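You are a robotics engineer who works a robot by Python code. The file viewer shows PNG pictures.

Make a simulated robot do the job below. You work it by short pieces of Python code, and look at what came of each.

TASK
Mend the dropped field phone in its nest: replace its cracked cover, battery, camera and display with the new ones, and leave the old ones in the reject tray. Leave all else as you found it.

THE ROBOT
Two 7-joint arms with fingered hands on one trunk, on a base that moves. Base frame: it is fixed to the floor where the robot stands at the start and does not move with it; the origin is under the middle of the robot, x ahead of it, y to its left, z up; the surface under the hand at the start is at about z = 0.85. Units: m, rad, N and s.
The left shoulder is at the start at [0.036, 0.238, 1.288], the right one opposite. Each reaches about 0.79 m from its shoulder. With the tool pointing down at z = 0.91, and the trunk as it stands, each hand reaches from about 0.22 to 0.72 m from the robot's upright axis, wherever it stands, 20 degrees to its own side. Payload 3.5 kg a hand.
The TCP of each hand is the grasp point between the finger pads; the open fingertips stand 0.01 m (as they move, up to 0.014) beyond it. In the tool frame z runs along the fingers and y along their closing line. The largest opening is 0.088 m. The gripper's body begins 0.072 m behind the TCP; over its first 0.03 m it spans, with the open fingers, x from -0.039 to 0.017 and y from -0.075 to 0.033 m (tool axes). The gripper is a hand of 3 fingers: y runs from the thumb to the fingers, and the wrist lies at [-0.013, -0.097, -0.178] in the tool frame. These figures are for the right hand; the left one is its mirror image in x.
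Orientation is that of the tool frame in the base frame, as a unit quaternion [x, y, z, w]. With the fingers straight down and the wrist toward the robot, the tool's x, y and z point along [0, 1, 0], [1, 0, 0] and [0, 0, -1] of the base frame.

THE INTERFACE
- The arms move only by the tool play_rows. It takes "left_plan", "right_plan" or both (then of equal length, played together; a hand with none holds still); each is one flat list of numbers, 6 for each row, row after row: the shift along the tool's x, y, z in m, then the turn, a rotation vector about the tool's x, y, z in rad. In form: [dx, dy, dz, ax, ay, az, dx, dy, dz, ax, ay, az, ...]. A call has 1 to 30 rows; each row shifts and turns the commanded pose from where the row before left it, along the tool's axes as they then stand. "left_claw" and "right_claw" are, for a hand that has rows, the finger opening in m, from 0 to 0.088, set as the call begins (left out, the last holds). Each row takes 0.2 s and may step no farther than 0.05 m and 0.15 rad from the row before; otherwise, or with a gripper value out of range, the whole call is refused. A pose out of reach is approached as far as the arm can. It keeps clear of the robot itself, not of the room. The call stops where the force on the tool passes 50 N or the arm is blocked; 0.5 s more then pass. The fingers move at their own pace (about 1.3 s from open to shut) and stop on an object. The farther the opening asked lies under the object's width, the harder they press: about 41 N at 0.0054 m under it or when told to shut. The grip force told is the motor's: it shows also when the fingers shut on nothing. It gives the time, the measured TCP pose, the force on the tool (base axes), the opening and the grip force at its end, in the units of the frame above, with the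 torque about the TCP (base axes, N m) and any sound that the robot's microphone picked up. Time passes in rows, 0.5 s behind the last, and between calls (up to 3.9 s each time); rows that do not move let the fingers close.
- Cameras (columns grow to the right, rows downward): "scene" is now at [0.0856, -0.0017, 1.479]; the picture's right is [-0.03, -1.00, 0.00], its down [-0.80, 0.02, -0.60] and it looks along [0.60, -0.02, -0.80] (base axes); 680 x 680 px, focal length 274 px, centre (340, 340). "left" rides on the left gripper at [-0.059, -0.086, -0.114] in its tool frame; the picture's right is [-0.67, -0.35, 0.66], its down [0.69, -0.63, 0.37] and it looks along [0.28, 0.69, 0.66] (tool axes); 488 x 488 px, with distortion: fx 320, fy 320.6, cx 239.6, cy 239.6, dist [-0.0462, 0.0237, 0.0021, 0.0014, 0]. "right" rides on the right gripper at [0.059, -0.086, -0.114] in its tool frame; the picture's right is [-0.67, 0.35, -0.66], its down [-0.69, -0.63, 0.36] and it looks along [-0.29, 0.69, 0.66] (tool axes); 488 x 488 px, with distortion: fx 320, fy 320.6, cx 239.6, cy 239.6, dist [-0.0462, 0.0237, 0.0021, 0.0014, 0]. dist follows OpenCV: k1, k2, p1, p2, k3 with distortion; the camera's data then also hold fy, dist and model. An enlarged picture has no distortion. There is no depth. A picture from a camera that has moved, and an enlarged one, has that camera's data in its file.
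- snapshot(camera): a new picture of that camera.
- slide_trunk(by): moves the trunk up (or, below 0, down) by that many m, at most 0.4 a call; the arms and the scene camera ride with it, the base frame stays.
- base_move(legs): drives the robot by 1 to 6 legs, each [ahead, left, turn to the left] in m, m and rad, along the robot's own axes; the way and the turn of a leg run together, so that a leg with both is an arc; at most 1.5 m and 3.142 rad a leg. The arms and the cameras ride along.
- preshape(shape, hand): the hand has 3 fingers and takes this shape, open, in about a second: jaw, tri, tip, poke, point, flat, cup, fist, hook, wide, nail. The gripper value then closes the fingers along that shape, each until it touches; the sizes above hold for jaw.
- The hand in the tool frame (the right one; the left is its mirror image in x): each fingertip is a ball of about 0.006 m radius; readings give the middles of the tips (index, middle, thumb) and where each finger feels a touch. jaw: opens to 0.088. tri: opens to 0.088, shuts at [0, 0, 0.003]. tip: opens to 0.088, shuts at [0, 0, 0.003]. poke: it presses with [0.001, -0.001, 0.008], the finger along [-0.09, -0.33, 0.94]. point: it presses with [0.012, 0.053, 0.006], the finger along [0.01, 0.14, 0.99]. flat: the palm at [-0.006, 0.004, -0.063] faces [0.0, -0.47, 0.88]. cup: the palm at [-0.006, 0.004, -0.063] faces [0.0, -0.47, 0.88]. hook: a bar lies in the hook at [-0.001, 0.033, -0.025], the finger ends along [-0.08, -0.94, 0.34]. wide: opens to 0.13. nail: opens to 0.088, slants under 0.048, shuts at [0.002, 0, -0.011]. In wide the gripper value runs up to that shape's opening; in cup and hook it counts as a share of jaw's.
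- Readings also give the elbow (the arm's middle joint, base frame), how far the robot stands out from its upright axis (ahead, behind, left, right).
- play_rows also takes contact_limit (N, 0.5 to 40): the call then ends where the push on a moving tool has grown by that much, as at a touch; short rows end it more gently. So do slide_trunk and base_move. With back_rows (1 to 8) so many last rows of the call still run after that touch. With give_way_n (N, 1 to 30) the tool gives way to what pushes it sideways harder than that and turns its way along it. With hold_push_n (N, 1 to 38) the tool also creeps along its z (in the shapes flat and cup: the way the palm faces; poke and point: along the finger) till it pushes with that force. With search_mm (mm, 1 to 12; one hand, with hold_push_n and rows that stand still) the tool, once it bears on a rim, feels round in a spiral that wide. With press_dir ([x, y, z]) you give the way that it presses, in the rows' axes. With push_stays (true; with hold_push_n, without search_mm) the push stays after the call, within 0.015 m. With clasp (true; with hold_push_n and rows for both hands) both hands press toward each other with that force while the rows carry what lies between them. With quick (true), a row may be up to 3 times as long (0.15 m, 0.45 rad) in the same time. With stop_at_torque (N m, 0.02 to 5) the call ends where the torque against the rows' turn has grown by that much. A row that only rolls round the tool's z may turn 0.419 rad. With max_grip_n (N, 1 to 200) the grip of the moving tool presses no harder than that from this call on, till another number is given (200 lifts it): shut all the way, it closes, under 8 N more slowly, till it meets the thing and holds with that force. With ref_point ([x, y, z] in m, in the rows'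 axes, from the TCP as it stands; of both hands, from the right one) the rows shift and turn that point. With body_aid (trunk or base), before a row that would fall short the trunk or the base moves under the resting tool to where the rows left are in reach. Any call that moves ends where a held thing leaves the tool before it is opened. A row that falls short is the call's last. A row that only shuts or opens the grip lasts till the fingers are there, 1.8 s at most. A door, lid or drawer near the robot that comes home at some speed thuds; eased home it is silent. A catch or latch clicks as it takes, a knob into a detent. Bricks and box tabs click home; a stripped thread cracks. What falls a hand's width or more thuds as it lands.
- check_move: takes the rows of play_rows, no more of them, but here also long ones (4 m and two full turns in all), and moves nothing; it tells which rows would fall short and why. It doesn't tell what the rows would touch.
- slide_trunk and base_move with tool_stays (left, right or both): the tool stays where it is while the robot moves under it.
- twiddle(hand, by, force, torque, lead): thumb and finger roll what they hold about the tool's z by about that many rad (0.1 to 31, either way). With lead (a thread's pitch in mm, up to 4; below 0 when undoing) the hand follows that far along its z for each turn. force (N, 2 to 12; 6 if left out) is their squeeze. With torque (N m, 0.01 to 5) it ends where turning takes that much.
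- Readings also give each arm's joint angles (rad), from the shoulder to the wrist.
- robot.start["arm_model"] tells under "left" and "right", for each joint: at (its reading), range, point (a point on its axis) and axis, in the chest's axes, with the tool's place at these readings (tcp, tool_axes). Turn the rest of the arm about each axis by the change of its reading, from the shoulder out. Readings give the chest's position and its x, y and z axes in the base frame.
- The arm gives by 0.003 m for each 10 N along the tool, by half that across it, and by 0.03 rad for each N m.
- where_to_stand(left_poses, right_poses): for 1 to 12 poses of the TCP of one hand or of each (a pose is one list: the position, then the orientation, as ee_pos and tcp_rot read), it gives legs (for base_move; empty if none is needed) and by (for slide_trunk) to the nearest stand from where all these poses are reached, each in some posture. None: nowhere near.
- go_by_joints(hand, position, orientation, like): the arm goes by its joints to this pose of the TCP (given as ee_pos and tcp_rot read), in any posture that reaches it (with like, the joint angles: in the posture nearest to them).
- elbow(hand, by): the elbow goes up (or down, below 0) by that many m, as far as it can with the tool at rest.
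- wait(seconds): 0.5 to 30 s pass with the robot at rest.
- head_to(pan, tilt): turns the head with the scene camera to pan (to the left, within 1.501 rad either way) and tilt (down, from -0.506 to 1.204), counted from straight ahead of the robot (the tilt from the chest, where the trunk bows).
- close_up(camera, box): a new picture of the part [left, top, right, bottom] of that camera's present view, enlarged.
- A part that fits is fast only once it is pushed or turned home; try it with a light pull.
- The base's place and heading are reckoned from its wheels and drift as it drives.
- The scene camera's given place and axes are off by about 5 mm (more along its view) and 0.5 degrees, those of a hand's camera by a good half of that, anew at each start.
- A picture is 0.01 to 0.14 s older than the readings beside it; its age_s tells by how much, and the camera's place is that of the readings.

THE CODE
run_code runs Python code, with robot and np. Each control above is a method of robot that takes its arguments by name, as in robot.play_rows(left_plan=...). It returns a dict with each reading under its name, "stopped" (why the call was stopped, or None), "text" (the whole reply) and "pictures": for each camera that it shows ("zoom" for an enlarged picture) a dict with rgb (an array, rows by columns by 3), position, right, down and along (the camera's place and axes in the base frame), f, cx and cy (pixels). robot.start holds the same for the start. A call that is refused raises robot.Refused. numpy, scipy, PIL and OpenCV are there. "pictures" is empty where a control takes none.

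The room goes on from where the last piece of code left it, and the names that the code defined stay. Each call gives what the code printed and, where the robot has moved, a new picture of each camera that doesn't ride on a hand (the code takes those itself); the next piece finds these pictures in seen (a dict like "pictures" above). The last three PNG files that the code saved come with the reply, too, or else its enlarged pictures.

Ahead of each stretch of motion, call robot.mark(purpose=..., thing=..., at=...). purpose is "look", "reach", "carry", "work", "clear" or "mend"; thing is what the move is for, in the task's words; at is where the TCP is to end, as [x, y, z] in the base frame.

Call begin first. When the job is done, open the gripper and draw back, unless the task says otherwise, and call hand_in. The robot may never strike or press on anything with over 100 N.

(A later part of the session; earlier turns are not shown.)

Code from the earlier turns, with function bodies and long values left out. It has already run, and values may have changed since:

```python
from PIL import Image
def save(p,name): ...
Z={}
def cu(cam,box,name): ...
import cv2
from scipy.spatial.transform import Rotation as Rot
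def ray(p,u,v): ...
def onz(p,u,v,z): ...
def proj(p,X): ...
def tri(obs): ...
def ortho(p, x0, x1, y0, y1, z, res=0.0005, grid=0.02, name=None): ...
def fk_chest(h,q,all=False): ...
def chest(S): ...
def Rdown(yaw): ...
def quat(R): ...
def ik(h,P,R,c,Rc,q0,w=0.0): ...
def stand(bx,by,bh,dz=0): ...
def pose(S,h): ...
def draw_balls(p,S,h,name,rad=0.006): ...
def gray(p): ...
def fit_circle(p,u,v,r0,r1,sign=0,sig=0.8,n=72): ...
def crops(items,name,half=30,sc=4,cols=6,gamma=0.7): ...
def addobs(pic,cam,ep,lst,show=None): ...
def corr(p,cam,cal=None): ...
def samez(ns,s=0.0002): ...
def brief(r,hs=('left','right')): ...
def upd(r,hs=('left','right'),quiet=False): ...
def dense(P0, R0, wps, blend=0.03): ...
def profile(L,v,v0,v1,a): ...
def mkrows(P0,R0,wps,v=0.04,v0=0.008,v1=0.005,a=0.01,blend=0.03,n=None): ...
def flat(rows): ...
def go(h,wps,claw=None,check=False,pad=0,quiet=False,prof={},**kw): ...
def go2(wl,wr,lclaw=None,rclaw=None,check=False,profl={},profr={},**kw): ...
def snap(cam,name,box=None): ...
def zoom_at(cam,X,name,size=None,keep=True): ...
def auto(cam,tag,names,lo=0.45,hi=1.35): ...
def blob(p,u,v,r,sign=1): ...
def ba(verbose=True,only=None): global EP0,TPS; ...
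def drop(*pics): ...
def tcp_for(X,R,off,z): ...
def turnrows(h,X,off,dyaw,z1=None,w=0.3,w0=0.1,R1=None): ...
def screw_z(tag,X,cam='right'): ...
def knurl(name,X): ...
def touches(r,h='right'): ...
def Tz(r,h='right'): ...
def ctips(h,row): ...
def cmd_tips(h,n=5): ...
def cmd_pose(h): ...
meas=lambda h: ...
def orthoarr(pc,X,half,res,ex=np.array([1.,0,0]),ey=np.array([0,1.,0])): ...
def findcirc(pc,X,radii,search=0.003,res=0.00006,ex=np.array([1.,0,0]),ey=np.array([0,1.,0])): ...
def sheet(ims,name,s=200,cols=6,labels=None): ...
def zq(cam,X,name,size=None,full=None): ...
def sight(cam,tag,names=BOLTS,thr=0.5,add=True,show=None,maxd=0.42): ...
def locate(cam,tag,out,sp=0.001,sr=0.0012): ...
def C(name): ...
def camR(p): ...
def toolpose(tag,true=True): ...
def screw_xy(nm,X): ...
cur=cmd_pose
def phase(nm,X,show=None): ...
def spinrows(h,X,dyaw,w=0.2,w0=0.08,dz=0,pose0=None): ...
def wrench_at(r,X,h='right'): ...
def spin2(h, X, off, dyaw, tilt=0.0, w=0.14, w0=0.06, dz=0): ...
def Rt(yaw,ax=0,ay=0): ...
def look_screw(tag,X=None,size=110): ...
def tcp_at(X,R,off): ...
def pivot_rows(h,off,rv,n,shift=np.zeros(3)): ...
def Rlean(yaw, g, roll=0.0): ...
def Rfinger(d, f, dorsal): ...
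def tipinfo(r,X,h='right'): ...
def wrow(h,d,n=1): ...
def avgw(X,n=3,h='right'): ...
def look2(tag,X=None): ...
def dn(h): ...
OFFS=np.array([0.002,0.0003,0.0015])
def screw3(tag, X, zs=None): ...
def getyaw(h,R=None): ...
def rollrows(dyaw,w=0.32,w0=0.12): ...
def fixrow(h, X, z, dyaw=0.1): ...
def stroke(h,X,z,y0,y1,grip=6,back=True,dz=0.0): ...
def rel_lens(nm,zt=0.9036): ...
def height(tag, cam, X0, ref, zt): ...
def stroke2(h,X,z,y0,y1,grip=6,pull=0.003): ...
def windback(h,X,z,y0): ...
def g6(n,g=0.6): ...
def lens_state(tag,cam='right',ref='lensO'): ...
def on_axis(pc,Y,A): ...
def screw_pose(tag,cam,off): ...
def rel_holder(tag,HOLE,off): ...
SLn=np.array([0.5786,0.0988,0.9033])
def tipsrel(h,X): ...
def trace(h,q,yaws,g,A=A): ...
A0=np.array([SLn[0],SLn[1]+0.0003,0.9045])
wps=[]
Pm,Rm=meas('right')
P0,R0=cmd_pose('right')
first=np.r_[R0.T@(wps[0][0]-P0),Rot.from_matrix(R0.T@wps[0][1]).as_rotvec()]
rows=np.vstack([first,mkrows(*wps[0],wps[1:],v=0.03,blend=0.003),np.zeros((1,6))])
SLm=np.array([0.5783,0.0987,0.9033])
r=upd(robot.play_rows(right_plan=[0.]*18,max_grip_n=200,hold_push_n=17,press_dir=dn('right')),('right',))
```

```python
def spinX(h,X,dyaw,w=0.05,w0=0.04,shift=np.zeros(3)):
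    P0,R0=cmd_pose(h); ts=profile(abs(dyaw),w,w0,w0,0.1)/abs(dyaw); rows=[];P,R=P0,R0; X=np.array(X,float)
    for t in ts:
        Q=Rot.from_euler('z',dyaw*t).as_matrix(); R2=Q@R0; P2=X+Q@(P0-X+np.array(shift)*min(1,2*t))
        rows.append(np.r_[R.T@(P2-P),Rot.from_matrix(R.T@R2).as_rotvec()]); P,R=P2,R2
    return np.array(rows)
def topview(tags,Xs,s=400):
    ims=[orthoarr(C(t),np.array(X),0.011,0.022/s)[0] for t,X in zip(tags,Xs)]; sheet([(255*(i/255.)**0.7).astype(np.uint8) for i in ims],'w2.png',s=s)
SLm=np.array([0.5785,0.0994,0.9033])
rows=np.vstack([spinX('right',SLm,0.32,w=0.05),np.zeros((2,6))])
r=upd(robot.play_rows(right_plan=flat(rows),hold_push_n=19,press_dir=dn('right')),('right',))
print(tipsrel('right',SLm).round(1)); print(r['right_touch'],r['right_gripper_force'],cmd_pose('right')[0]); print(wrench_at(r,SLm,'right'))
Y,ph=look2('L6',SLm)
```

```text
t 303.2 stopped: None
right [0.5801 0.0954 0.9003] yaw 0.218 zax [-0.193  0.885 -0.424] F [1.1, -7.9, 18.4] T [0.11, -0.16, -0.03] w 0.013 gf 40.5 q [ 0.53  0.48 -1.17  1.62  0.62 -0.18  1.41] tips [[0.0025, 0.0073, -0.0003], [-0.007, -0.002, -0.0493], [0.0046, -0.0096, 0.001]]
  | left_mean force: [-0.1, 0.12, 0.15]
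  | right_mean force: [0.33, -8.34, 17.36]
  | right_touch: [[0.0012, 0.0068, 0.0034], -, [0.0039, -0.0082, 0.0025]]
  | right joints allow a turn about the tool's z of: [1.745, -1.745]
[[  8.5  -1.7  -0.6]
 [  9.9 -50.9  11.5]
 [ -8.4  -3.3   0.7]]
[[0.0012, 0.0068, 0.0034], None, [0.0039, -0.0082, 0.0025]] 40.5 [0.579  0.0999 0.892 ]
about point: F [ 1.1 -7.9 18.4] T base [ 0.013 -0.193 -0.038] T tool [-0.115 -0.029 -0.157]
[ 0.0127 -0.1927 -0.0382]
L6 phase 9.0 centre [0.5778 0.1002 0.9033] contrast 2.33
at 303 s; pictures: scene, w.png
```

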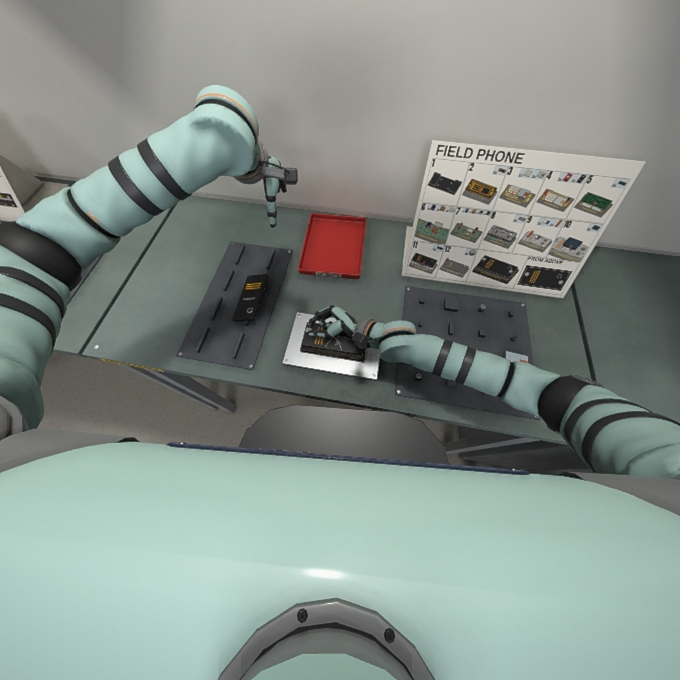

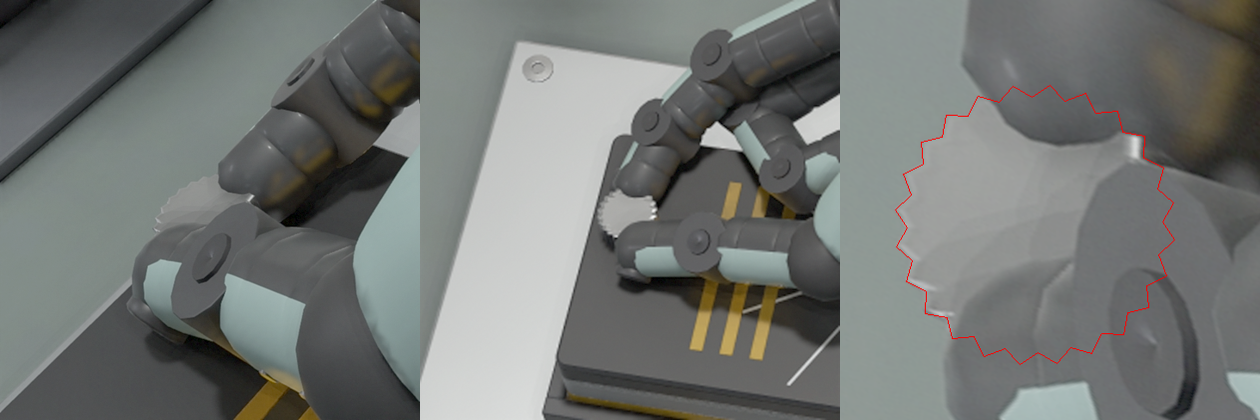

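```python
rows=spinX('right',SLm,0.42,w=0.06,w0=0.05)
r=upd(robot.play_rows(right_plan=flat(rows),hold_push_n=19,press_dir=dn('right')),('right',))
print(tipsrel('right',SLm).round(1)); print(r['right_touch'],r['right_gripper_force'],cmd_pose('right')[0]); print(wrench_at(r,SLm,'right'))
Y,ph=look2('L7',SLm); topview(['L3','L6','L7','L7s'],[[0.5775,0.0996,0.9033],[0.5778,0.1002,0.9033],Y,SLm])
```

```text
t 305.5 stopped: None
right [0.5836 0.0937 0.8984] yaw 0.632 zax [-0.531  0.73  -0.43 ] F [4.0, -12.7, 21.7] T [0.14, 0.02, -0.11] w 0.0117 gf 41.7 q [ 1.17  0.44 -1.9   1.33  0.57  0.52  1.61] tips [[0.002, 0.0061, 0.0009], [-0.007, -0.002, -0.0493], [0.0038, -0.0043, -0.0011]]
  | right_touch: [[0.001, 0.008, 0.0062], -, [0.0031, -0.0035, 0.0044]]
  | right joints allow a turn about the tool's z of: [1.047, -0.873]
[[  9.   -0.8  -3.4]
 [ 31.5 -45.3  10. ]
 [  1.2  -7.7  -1. ]]
[[0.001, 0.008, 0.0062], None, [0.0031, -0.0035, 0.0044]] 41.7 [0.5789 0.1    0.892 ]
about point: F [  4.  -12.7  21.7] T base [-0.046 -0.11  -0.152] T tool [-0.163 -0.103  0.009]
[-0.0459 -0.1103 -0.152 ]
L7 phase 2.25 centre [0.5772 0.1014 0.9033] contrast 1.55
at 305 s; pictures: scene, w.png, w2.png
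```

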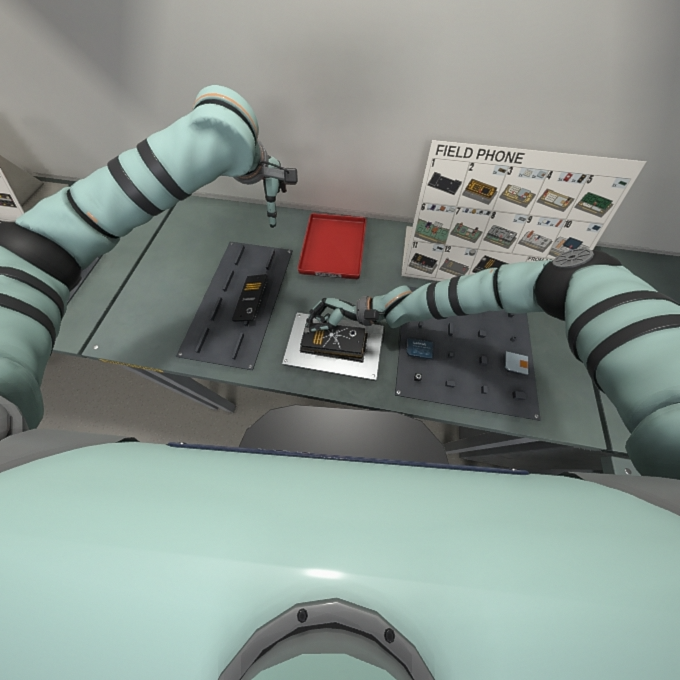

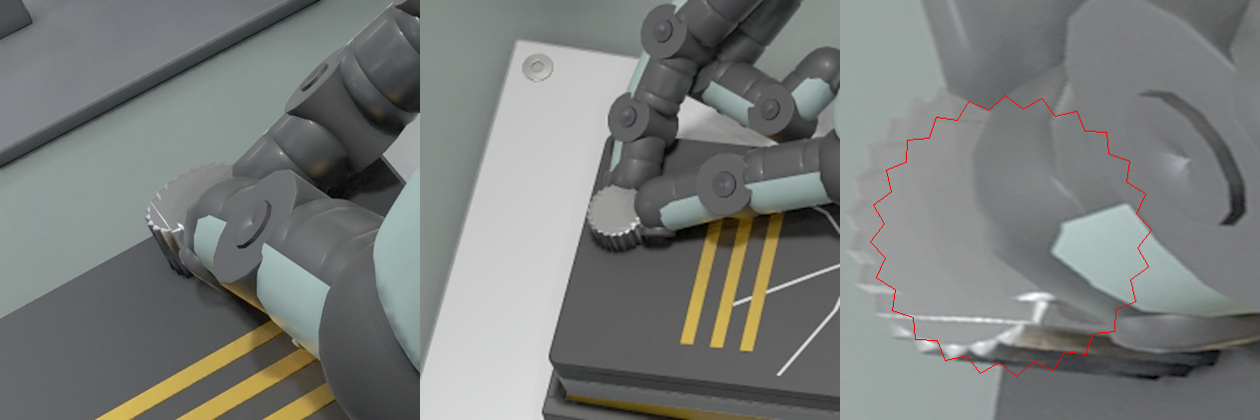

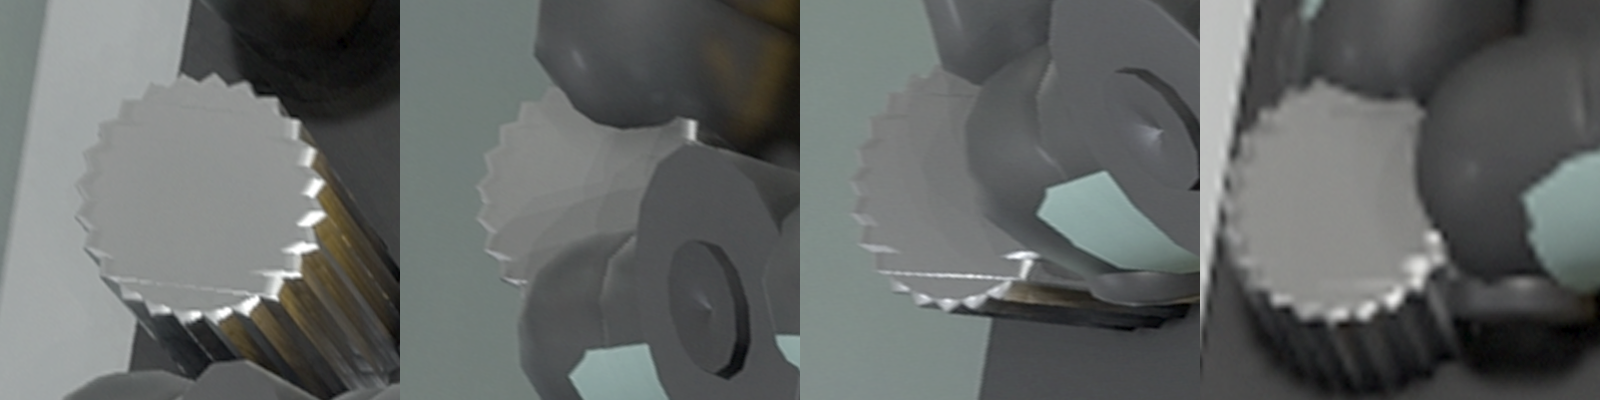

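```python
snap('scene','L8',[285,295,395,385])
ks=[k for k in Z.keys() if '_' not in k]; print(ks)
sheet([Z['L8']['rgb']],'w.png',s=680)
```

```text
['poster', 'phone', 'leftmat', 'poster1', 'poster2', 'rightmat', 'left0', 'right0', 'poster3', 'poster4', 'tray', 'wide', 'body0', 'body1', 'left1', 'right1', 'r1a', 'r1b', 'l1a', 'l1b', 'r2', 'r2a', 'r3', 'r3a', 's3a', 'r4a', 'r5', 'r5a', 'r6a', 'r6b', 'r6c', 's6c', 'r7', 'r8', 's8', 'r9', 'r10', 'r11', 'r12', 'r13', 'r14', 'r14f', 'r15', 'r16', 'r17', 'r17a', 'r18', 'r19', 'r20', 'r20a', 'r21', 'r22', 'r23', 'r24', 'r24a', 'r25', 'r26', 'r27', 'r27a', 'r28', 'r29', 'r30', 'r30a', 'r31', 'r32', 'r33', 'r33a', 'r34', 's35', 'r35', 's36', 'r36', 's37', 'r38', 'r38a', 'r39', 'r40', 'r41', 'r41a', 's41', 'r42s', 'r42', 'r43s', 'r43', 'r44s', 'r44', 'r45s', 'r45', 'r46s', 'r46', 'r47s', 'r47', 'r48s', 'r48', 'r49s', 'r49', 'r50', 'r50a', 'r51', 'r51a', 'r52', 'r52a', 'r53', 'r53a', 'r54', 'r54a', 'r55', 'r55a', 'r57', 's57', 'r58', 'r58l', 'r59', 'r60', 'r60l', 'r61', 'r61l', 'r62', 'r62l', 'r63', 'r63l', 'r63a', 'r64', 's64', 'r65', 'r65a', 's65a', 's65', 'r66', 'r66a', 'r67', 'r67a', 's67', 'r68', 'r68a', 'r69', 'r69a', 'r70', 'r71', 'r71as', 'r71a', 'r72s', 'r72', 'r73s', 'r73', 'L1s', 'L1', 'L2s', 'L2', 'L3s', 'L3', 'L4s', 'L4', 'L5s', 'L5', 'L6s', 'L6', 'L7s', 'L7', 'L8']
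at 305 s; pictures: L8.png, w.png
```

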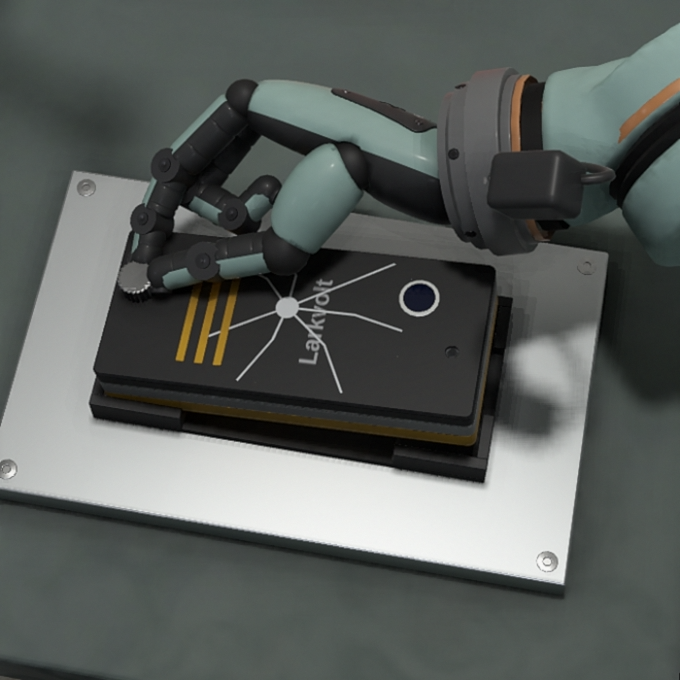

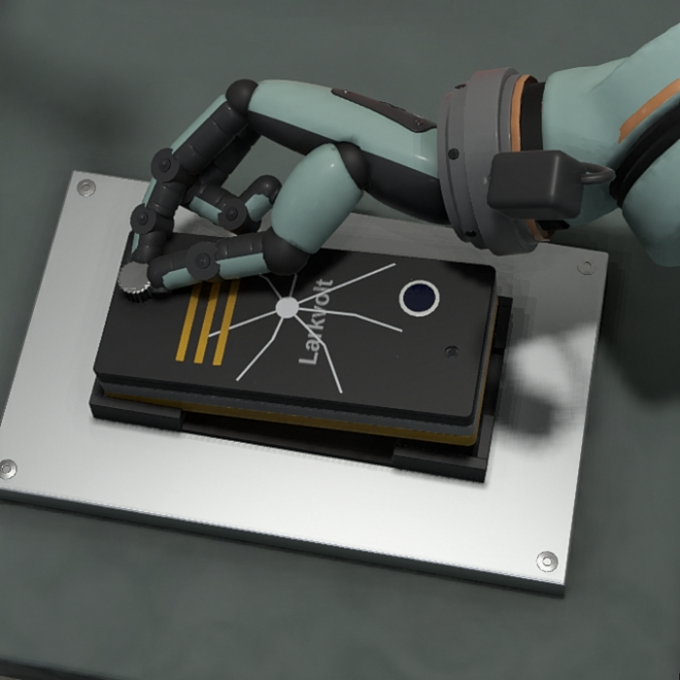

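```python
gm=lambda n:(255*(Z[n]['rgb']/255.)**0.6).astype(np.uint8)
rowsI=[]
for suf in ['s','']:
    rowsI.append(np.hstack([cv2.resize(gm('r%d%s'%(i,suf)),(250,250),interpolation=cv2.INTER_AREA) for i in range(42,50)]))
Image.fromarray(np.vstack(rowsI)).save('w.png')
for i in range(42,50):
    p=Z['r%d'%i]; print(i,np.round(p['position'],3),np.round(p['along'],2))
```

```text
42 [ 0.574 -0.144  0.993] [-0.05  0.89 -0.45]
43 [ 0.556 -0.134  1.003] [ 0.07  0.84 -0.54]
44 [ 0.555 -0.132  1.007] [ 0.07  0.84 -0.54]
45 [ 0.509 -0.129  1.002] [ 0.38  0.75 -0.54]
46 [ 0.508 -0.128  1.001] [ 0.38  0.75 -0.54]
47 [ 0.549 -0.134  1.001] [ 0.11  0.84 -0.53]
48 [ 0.589 -0.126  1.   ] [-0.19  0.82 -0.54]
49 [ 0.633 -0.097  1.001] [-0.52  0.66 -0.54]
at 305 s; pictures: w.png
```

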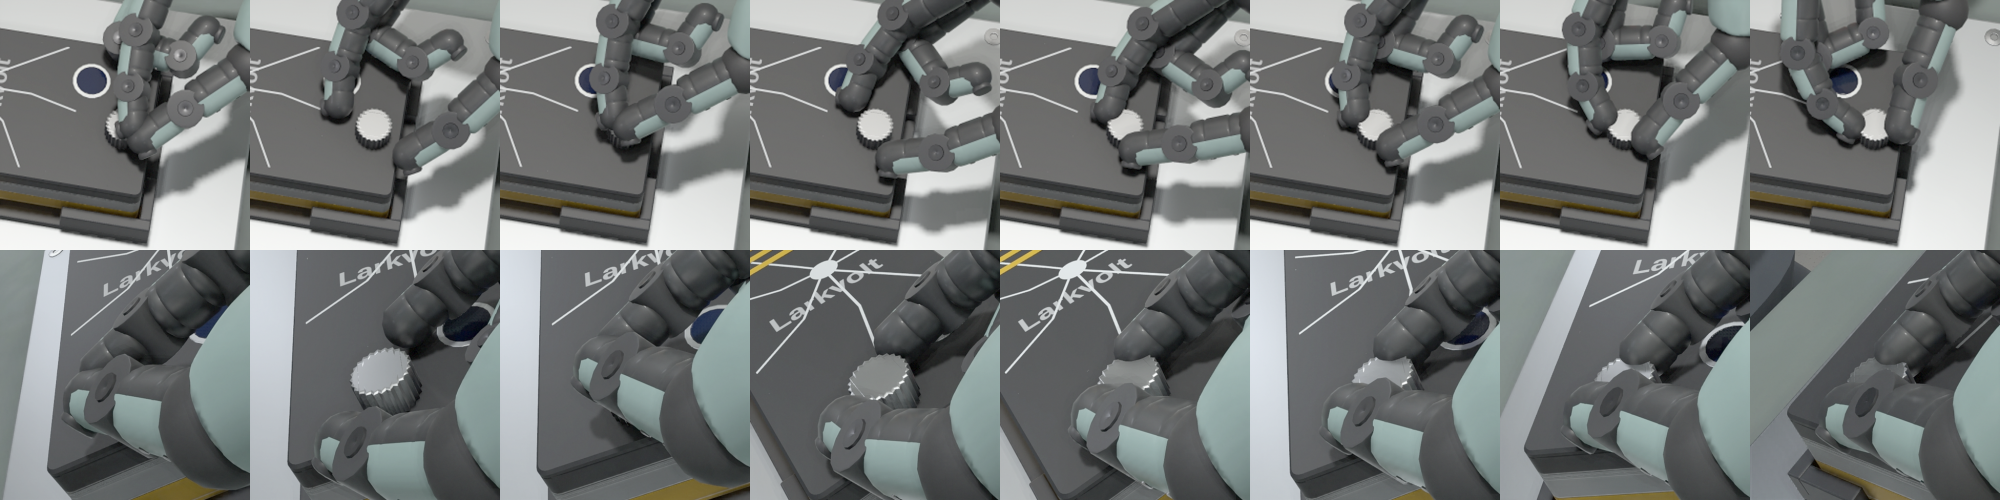

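```python
s=400
top=np.hstack([cv2.resize(gm(n),(s,s),interpolation=cv2.INTER_AREA) for n in ['r45','r46','r47','r48','r49']])
bot=np.hstack([cv2.resize(gm(n),(s,s),interpolation=cv2.INTER_AREA) for n in ['r73','L1','L4','L5','L6']])
Image.fromarray(np.vstack([top,bot])).save('w.png')
for n in ['r45','r46','r47','r48','r49','r73','L1','L4','L5','L6']:
    try:
        P,R=toolpose(n); print(n,P.round(4),R[:,2].round(3),R[:,1].round(3))
    except Exception as e: print(n,e, list(Z[n].keys()))
```

```text
r45 [ 0.5474 -0.0191  0.9005] [-0.43   0.793 -0.431] [0.878 0.478 0.003]
r46 [ 0.5465 -0.0185  0.8996] [-0.43   0.794 -0.429] [0.879 0.477 0.002]
r47 [ 0.5491 -0.0175  0.8997] [-0.67   0.603 -0.433] [0.664 0.747 0.014]
r48 [ 0.5485 -0.0166  0.8988] [-0.837  0.33  -0.436] [0.36  0.933 0.013]
r49 [ 0.5499 -0.0159  0.899 ] [-0.899 -0.059 -0.433] [-0.068  0.998  0.005]
r73 [0.5792 0.0944 0.9023] [-0.128  0.895 -0.428] [0.989 0.146 0.011]
L1 [0.5791 0.0916 0.9011] [-0.129  0.895 -0.427] [0.989 0.148 0.01 ]
L4 [0.5783 0.094  0.8994] [ 0.091  0.899 -0.428] [ 0.995 -0.097  0.008]
L5 [0.5785 0.0944 0.9009] [ 0.093  0.899 -0.429] [ 0.995 -0.099  0.007]
L6 [0.5796 0.0945 0.8991] [-0.193  0.885 -0.423] [0.977 0.215 0.004]
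at 305 s; pictures: w.png
```

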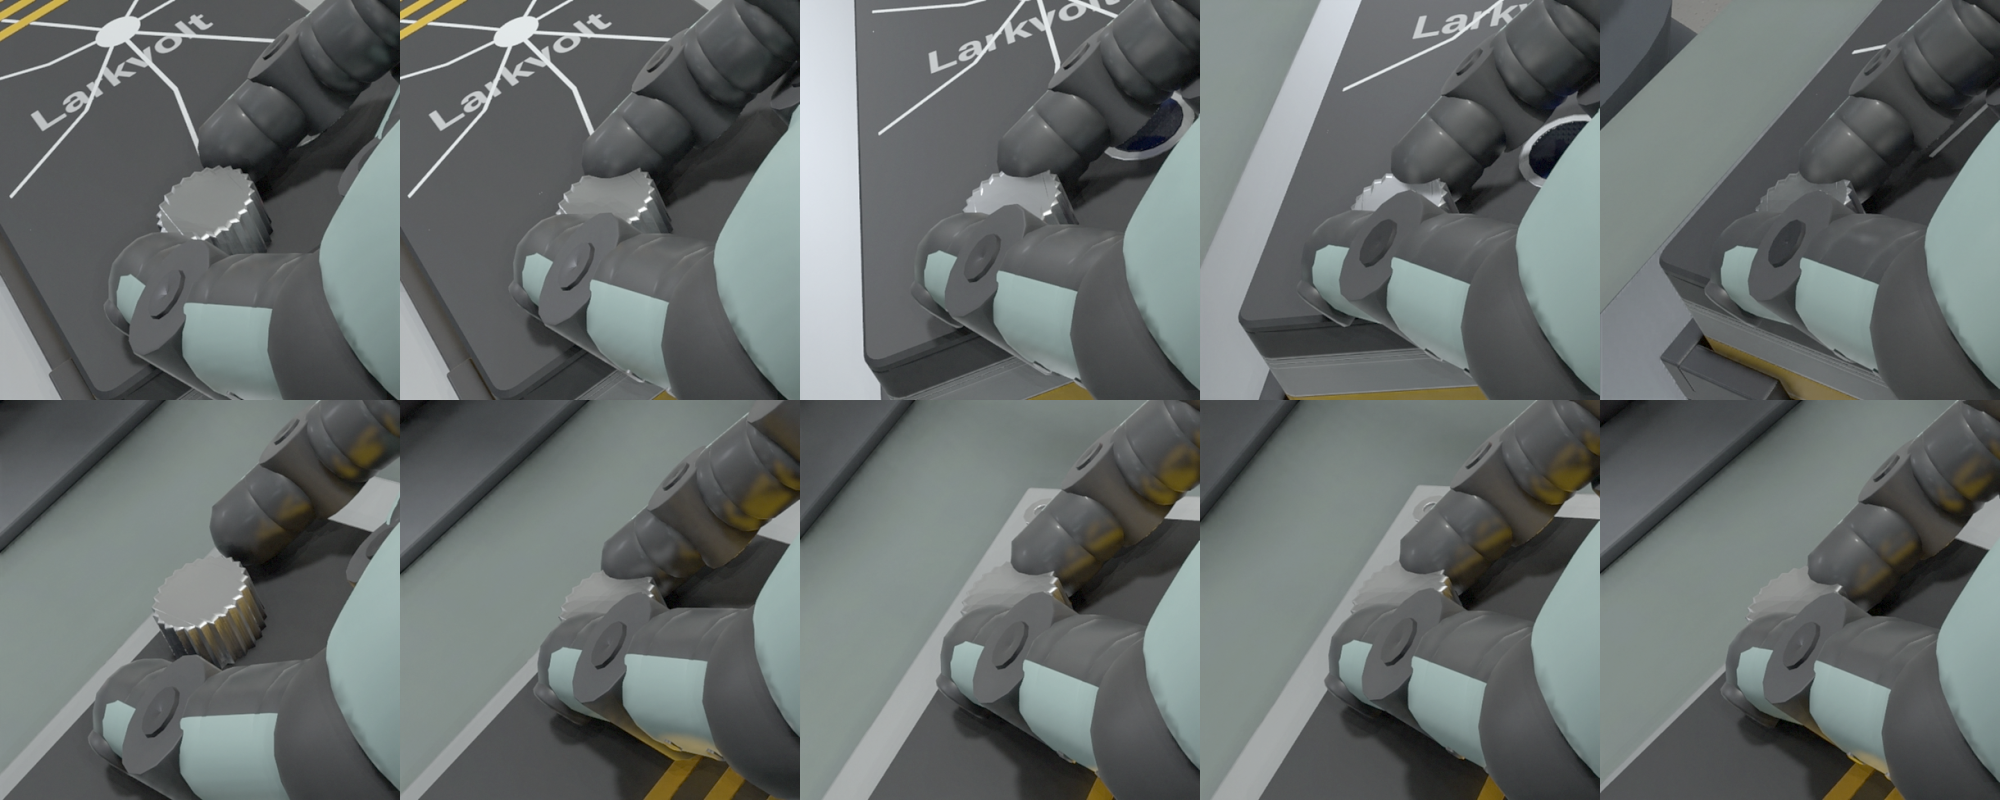

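```python
robot.mark(purpose='mend',thing='left thumb screw of the cover',at=[0.5785,0.0975,0.9035])
r=upd(robot.play_rows(right_plan=wrow('right',[0.005,-0.009,0.005],4)),('right',))
snap('scene','L9',[285,295,395,385])
SLm=np.array([0.5783,0.0990,0.9033])
def leanpose(X,y,depth,z,g=1.12,lat=0.0):
    R=Rt(y,0,g); d=R[:,2].copy(); d[2]=0; d/=np.linalg.norm(d); P=np.array(X)+depth*d+lat*R[:,1]; P[2]=z; return P,R
wps=[leanpose(SLm,0.55,-0.005,0.904),leanpose(SLm,0.3,-0.001,0.9045),leanpose(SLm,0.05,-0.0008,0.9035,lat=0.0007)]
rows=np.vstack([np.zeros((1,6)),mkrows(*cmd_pose('right'),wps,v=0.03,blend=0.003),np.zeros((1,6))])
r=upd(robot.play_rows(right_plan=flat(rows),right_claw=0.025,max_grip_n=8),('right',))
print(tipsrel('right',SLm).round(1))
Y,ph=look2('L10',SLm); snap('scene','L10b',[285,295,395,385]); print(toolpose('L10')[0])
sheet([Z['L9']['rgb'],Z['L10b']['rgb']],'w2.png',s=600)
```

```text
t 306.5 stopped: None
right [0.5838 0.0907 0.8987] yaw 0.640 zax [-0.537  0.723 -0.434] F [-1.6, -3.0, 4.3] T [0.11, -0.05, 0.01] w 0.0111 gf 41.1 q [ 1.18  0.45 -1.91  1.34  0.56  0.54  1.61] tips [[0.002, 0.0081, 0.0005], [-0.007, -0.002, -0.0493], [0.0033, -0.0033, -0.0006]]
  | right_touch: [[0.0004, 0.006, 0.0061], -, [0.0026, -0.0028, 0.0051]]
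  | right joints allow a turn about the tool's z of: [1.047, -0.873]
t 311.1 stopped: None
right [0.5795 0.0977 0.9036] yaw 0.048 zax [-0.043  0.898 -0.438] F [0.5, 0.0, 1.1] T [0.01, 0.0, 0.02] w 0.0252 gf 0.1 q [ 0.26  0.35 -0.92  1.72  0.48 -0.41  1.4 ] tips [[-0.0005, 0.0178, 0.0023], [-0.0075, -0.0025, -0.0399], [0.0006, -0.0188, 0.0029]]
  | right_touch: [-, -, [-0.0049, -0.021, 0.01]]
  | right joints allow a turn about the tool's z of: [1.222, -5.236]
[[ 18.9   1.4  -1.2]
 [  0.6 -40.5  11. ]
 [-17.7   0.7  -0.4]]
L10 phase 11.25 centre [0.5779 0.0989 0.9033] contrast 3.76
[0.5787 0.097  0.9029]
at 311 s; pictures: scene, w.png, L10b.png, w2.png
```

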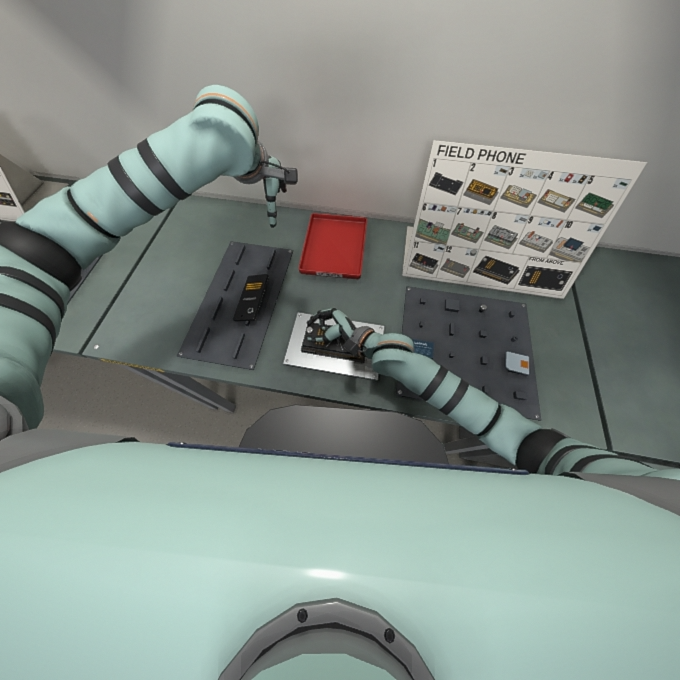

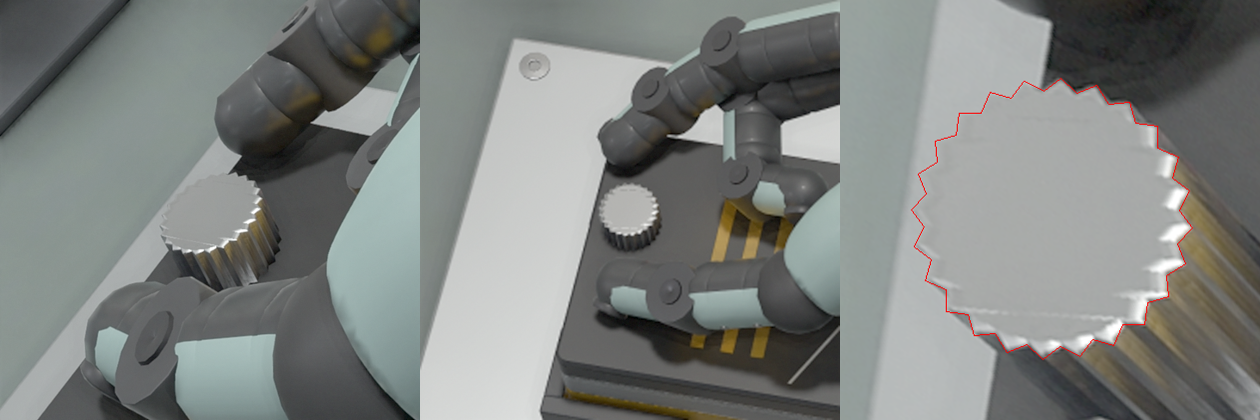

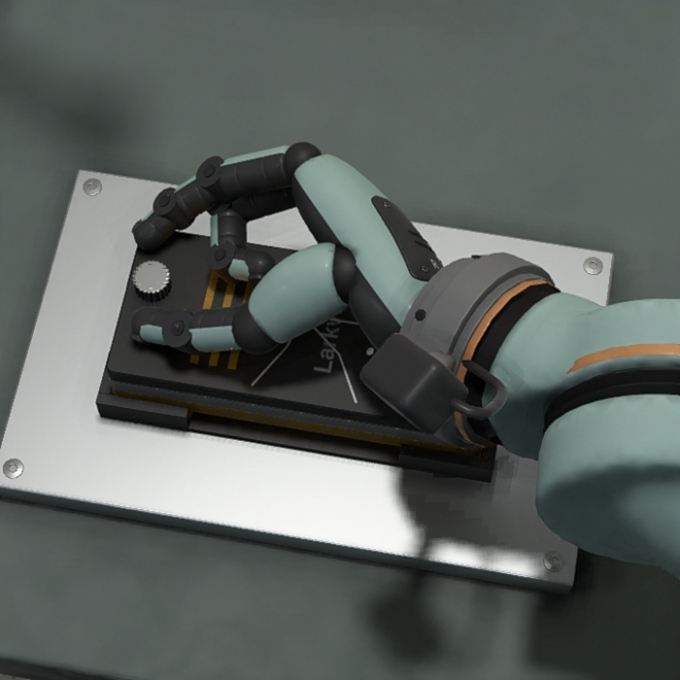

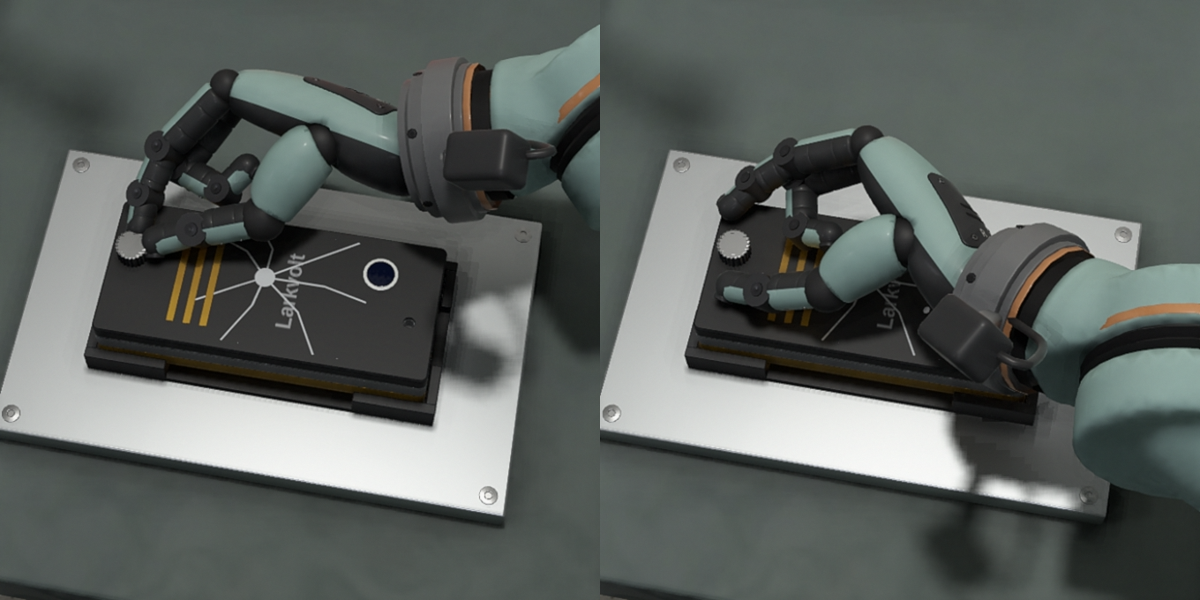

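```python
robot.mark(purpose='work',thing='left thumb screw of the cover',at=[0.5783,0.0972,0.9000])
SLm=np.array([0.5781,0.0990,0.9033])
r=upd(robot.play_rows(right_plan=wrow('right',[-0.0004,0.0014,-0.0045],3)+[0.]*18,right_claw=0.025,hold_push_n=15,press_dir=dn('right')),('right',))
print(tipsrel('right',SLm).round(1))
Y,ph=look2('L11',SLm); print(toolpose('L11')[0]-Y)
```

```text
t 312.8 stopped: None
right [0.5795 0.098  0.9025] yaw 0.046 zax [-0.038  0.904 -0.427] F [-0.2, -2.6, 16.8] T [0.09, -0.08, 0.0] w 0.0257 gf 0.1 q [ 0.26  0.34 -0.92  1.7   0.47 -0.38  1.39] tips [[-0.0005, 0.0178, 0.0023], [-0.0076, -0.0032, -0.0393], [0.0004, -0.0194, 0.002]]
  | left_mean force: [-0.02, 0.08, -0.15]
  | right_mean force: [0.46, -3.57, 17.65]
  | right_touch: [[-0.0029, 0.0186, 0.0091], -, [-0.0035, -0.021, 0.0102]]
  | right joints allow a turn about the tool's z of: [1.222, -5.236]
[[ 19.1   1.7  -2.1]
 [ -0.1 -39.9   9.1]
 [-18.1   0.1  -1.4]]
L11 phase 11.25 centre [0.5795 0.0995 0.9033] contrast 3.46
[-0.0004 -0.0015 -0.0007]
at 313 s; pictures: scene, w.png
```

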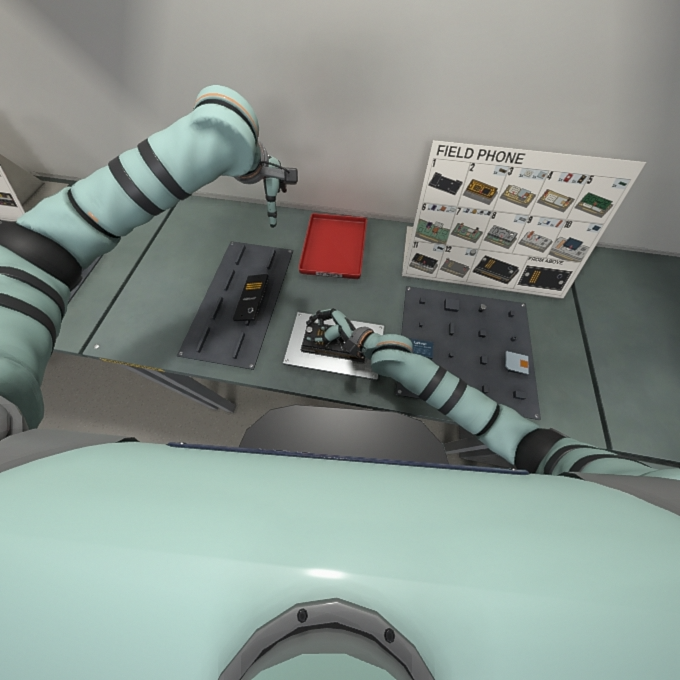

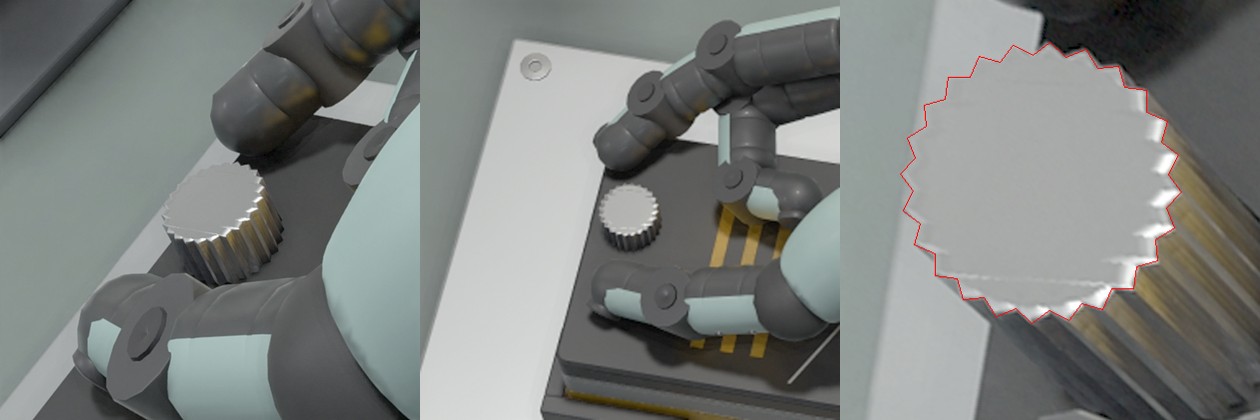

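```python
r=upd(robot.play_rows(right_plan=[0.]*36,right_claw=0.0,max_grip_n=25,hold_push_n=15,press_dir=dn('right')),('right',))
print(tipsrel('right',SLm).round(1))
Y,ph=look2('L12',SLm); print(toolpose('L12')[0]-Y,cmd_pose('right')[0])
```

```text
t 314.5 stopped: None
right [0.5794 0.1008 0.9001] yaw 0.050 zax [-0.042  0.902 -0.429] F [0.2, 1.3, 14.8] T [0.09, -0.08, 0.03] w 0.0171 gf 24.1 q [ 0.26  0.34 -0.93  1.7   0.47 -0.38  1.39] tips [[0.002, 0.0101, 0.0011], [-0.0069, -0.002, -0.0486], [0.0035, -0.0101, 0.0013]]
  | left_mean force: [-0.34, -0.13, 0.24]
  | right_mean force: [-0.06, 0.44, 12.58]
  | right_touch: [[-0.0005, 0.0068, 0.0027], -, [0.0026, -0.0072, 0.0007]]
  | right joints allow a turn about the tool's z of: [1.222, -5.236]
[[ 11.3   4.1  -1.8]
 [  1.5 -45.1  11.4]
 [ -8.9   4.   -0.7]]
L12 phase 11.25 centre [0.5772 0.0979 0.9033] contrast 2.69
[ 0.0004  0.0013 -0.004 ] [0.578  0.1    0.8934]
at 315 s; pictures: scene, w.png
```

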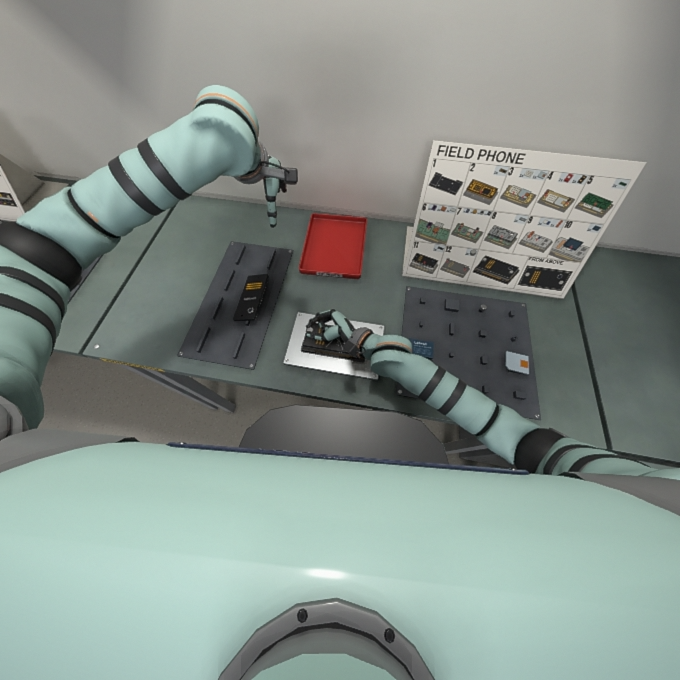

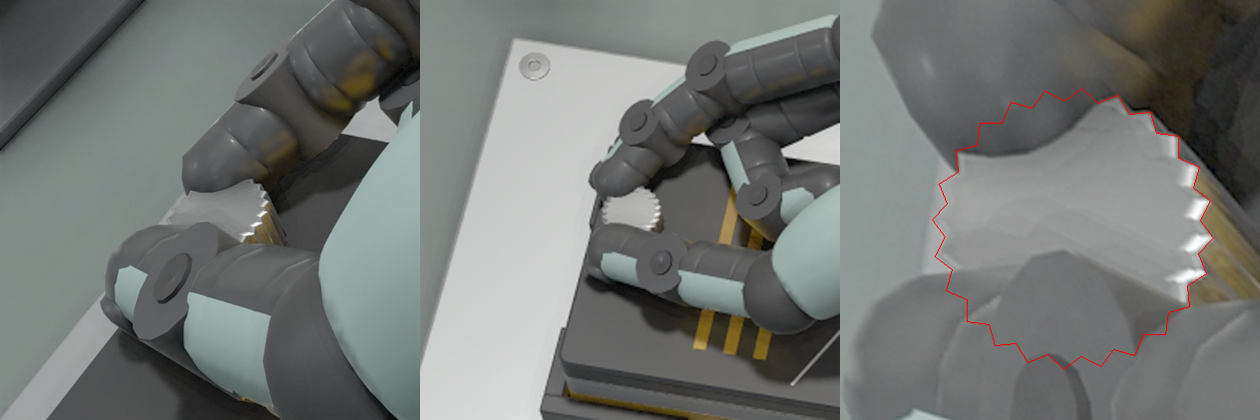

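```python
SLm=np.array([0.5780,0.0985,0.9033])
rows=np.vstack([np.array(wrow('right',[0,-0.0012,0],1)).reshape(1,6),np.zeros((1,6))])
r=upd(robot.play_rows(right_plan=flat(rows),max_grip_n=200,hold_push_n=16,press_dir=dn('right')),('right',))
print(tipsrel('right',SLm).round(1))
t=tipsrel('right',SLm); 
if t[0,0]-t[2,0]>17:
    r=upd(robot.play_rows(right_plan=flat(spinX('right',SLm,0.33,w=0.07,w0=0.05)),hold_push_n=16,press_dir=dn('right')),('right',))
    print(tipsrel('right',SLm).round(1)); wrench_at(r,SLm,'right')
Y,ph=look2('L13',SLm); print(toolpose('L13')[0]-Y,cmd_pose('right')[0])
```

```text
t 315.2 stopped: None
right [0.5789 0.1012 0.9   ] yaw 0.051 zax [-0.043  0.902 -0.43 ] F [-0.4, 4.0, 13.6] T [0.11, -0.14, 0.04] w 0.0154 gf 40.8 q [ 0.26  0.34 -0.93  1.7   0.47 -0.37  1.39] tips [[0.002, 0.0101, 0.0011], [-0.0069, -0.002, -0.0486], [0.0035, -0.0089, 0.0008]]
  | right_touch: [[-0.0003, 0.0071, 0.0016], -, [0.0031, -0.0062, -0.001]]
  | right joints allow a turn about the tool's z of: [1.222, -5.236]
[[ 10.9   5.1  -1.9]
 [  1.2 -44.2  11.3]
 [ -8.1   4.5  -0.5]]
t 316.6 stopped: stopped in row 5 (right hand): the held thing left the tool; the commanded pose is now the measured one
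right [0.5804 0.111  0.8982] yaw 0.252 zax [-0.221  0.875 -0.431] F [9.5, 11.8, 2.0] T [-0.12, -0.03, 0.09] w 0.0095 gf 40.9 q [ 0.55  0.46 -1.19  1.6   0.71 -0.17  1.31] tips [[0.0034, -0.0027, -0.0019], [-0.0074, -0.0022, -0.0489], [0.0115, 0.0183, -0.0121]]
  | right_touch: [[0.0023, 0.002, -0.0101], [-0.0132, 0.013, -0.0247], -]
  | right joints allow a turn about the tool's z of: [2.443, -1.745]
  | stopped in row 5 (right hand): the held thing left the tool; the commanded pose is now the measured one
[[ -0.2  11.6  -1.2]
 [ 11.9 -33.9   9.3]
 [ 21.5  11.3  10.7]]
about point: F [ 9.5 11.8  2. ] T base [-0.035 -0.083 -0.   ] T tool [-0.031 -0.054 -0.065]
L13 phase 11.25 centre [0.5784 0.099  0.9033] contrast 3.64
[ 0.0026  0.0119 -0.006 ] [0.579  0.1071 0.8978]
at 322 s; pictures: scene, w.png
```

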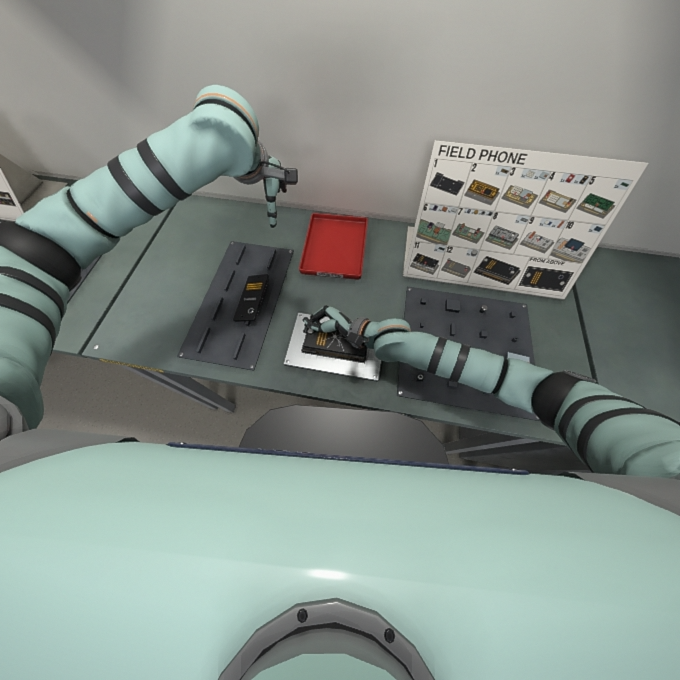

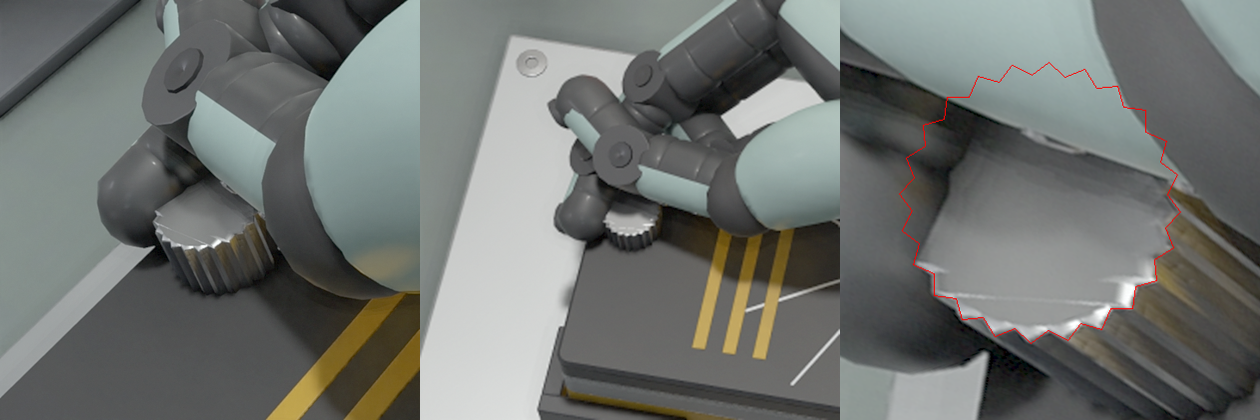

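```python
SLm=np.array([0.5782,0.0988,0.9033])
def leanpose(X,y,depth,z,g=1.12,lat=0.0,roll=0.0):
    R=Rt(y,0,g); d=R[:,2].copy(); d[2]=0; d/=np.linalg.norm(d); P=np.array(X)+depth*d+lat*R[:,1]; P[2]=z
    sg=np.sign(np.cross(d,R[:,1])[2]); return P,Rot.from_rotvec(d*roll*sg).as_matrix()@R
Pe,Re=leanpose(SLm,0.03,-0.0012,0.9038,roll=0.07); print(Re.round(3))
robot.mark(purpose='mend',thing='left thumb screw of the cover',at=[float(x) for x in Pe])
P0,R0=cmd_pose('right')
r1=np.array(wrow('right',[0.002,0.006,0.003],1)+wrow('right',[0,0,0.008],1)+[0.]*6).reshape(-1,6)
P1=P0+[0.002,0.006,0.011]
wps=[leanpose(SLm,0.1,0.0,0.909,roll=0.05),(Pe,Re)]
rows=np.vstack([r1,mkrows(P1,R0,wps,v=0.02,blend=0.003),np.zeros((1,6))])
r=upd(robot.play_rows(right_plan=flat(rows),right_claw=0.024,max_grip_n=8),('right',))
print(tipsrel('right',SLm).round(1))
Y,ph=look2('L14',SLm); print(toolpose('L14')[0]-Y)
```

```text
[[-0.076  0.997  0.003]
 [ 0.434  0.03   0.901]
 [ 0.898  0.07  -0.435]]
t 331.8 stopped: None
right [0.5795 0.0992 0.9048] yaw 0.034 zax [-0.001  0.901 -0.433] F [0.8, -0.2, 1.1] T [-0.01, 0.03, 0.02] w 0.0237 gf 0.1 q [ 0.21  0.31 -0.89  1.71  0.43 -0.36  1.31] tips [[0.0003, 0.0184, 0.0034], [-0.0071, -0.0028, -0.0405], [-0.0004, -0.0195, 0.0024]]
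  | right_touch: [-, -, [-0.005, -0.0202, 0.0096]]
  | right joints allow a turn about the tool's z of: [1.047, -5.061]
[[ 19.6   4.2   1.5]
 [ -0.9 -39.3  12.5]
 [-18.1   1.7  -1.2]]
L14 phase 11.25 centre [0.5794 0.099  0.9033] contrast 3.47
[ 0.0006 -0.0006  0.0019]
at 332 s; pictures: scene, w.png
```

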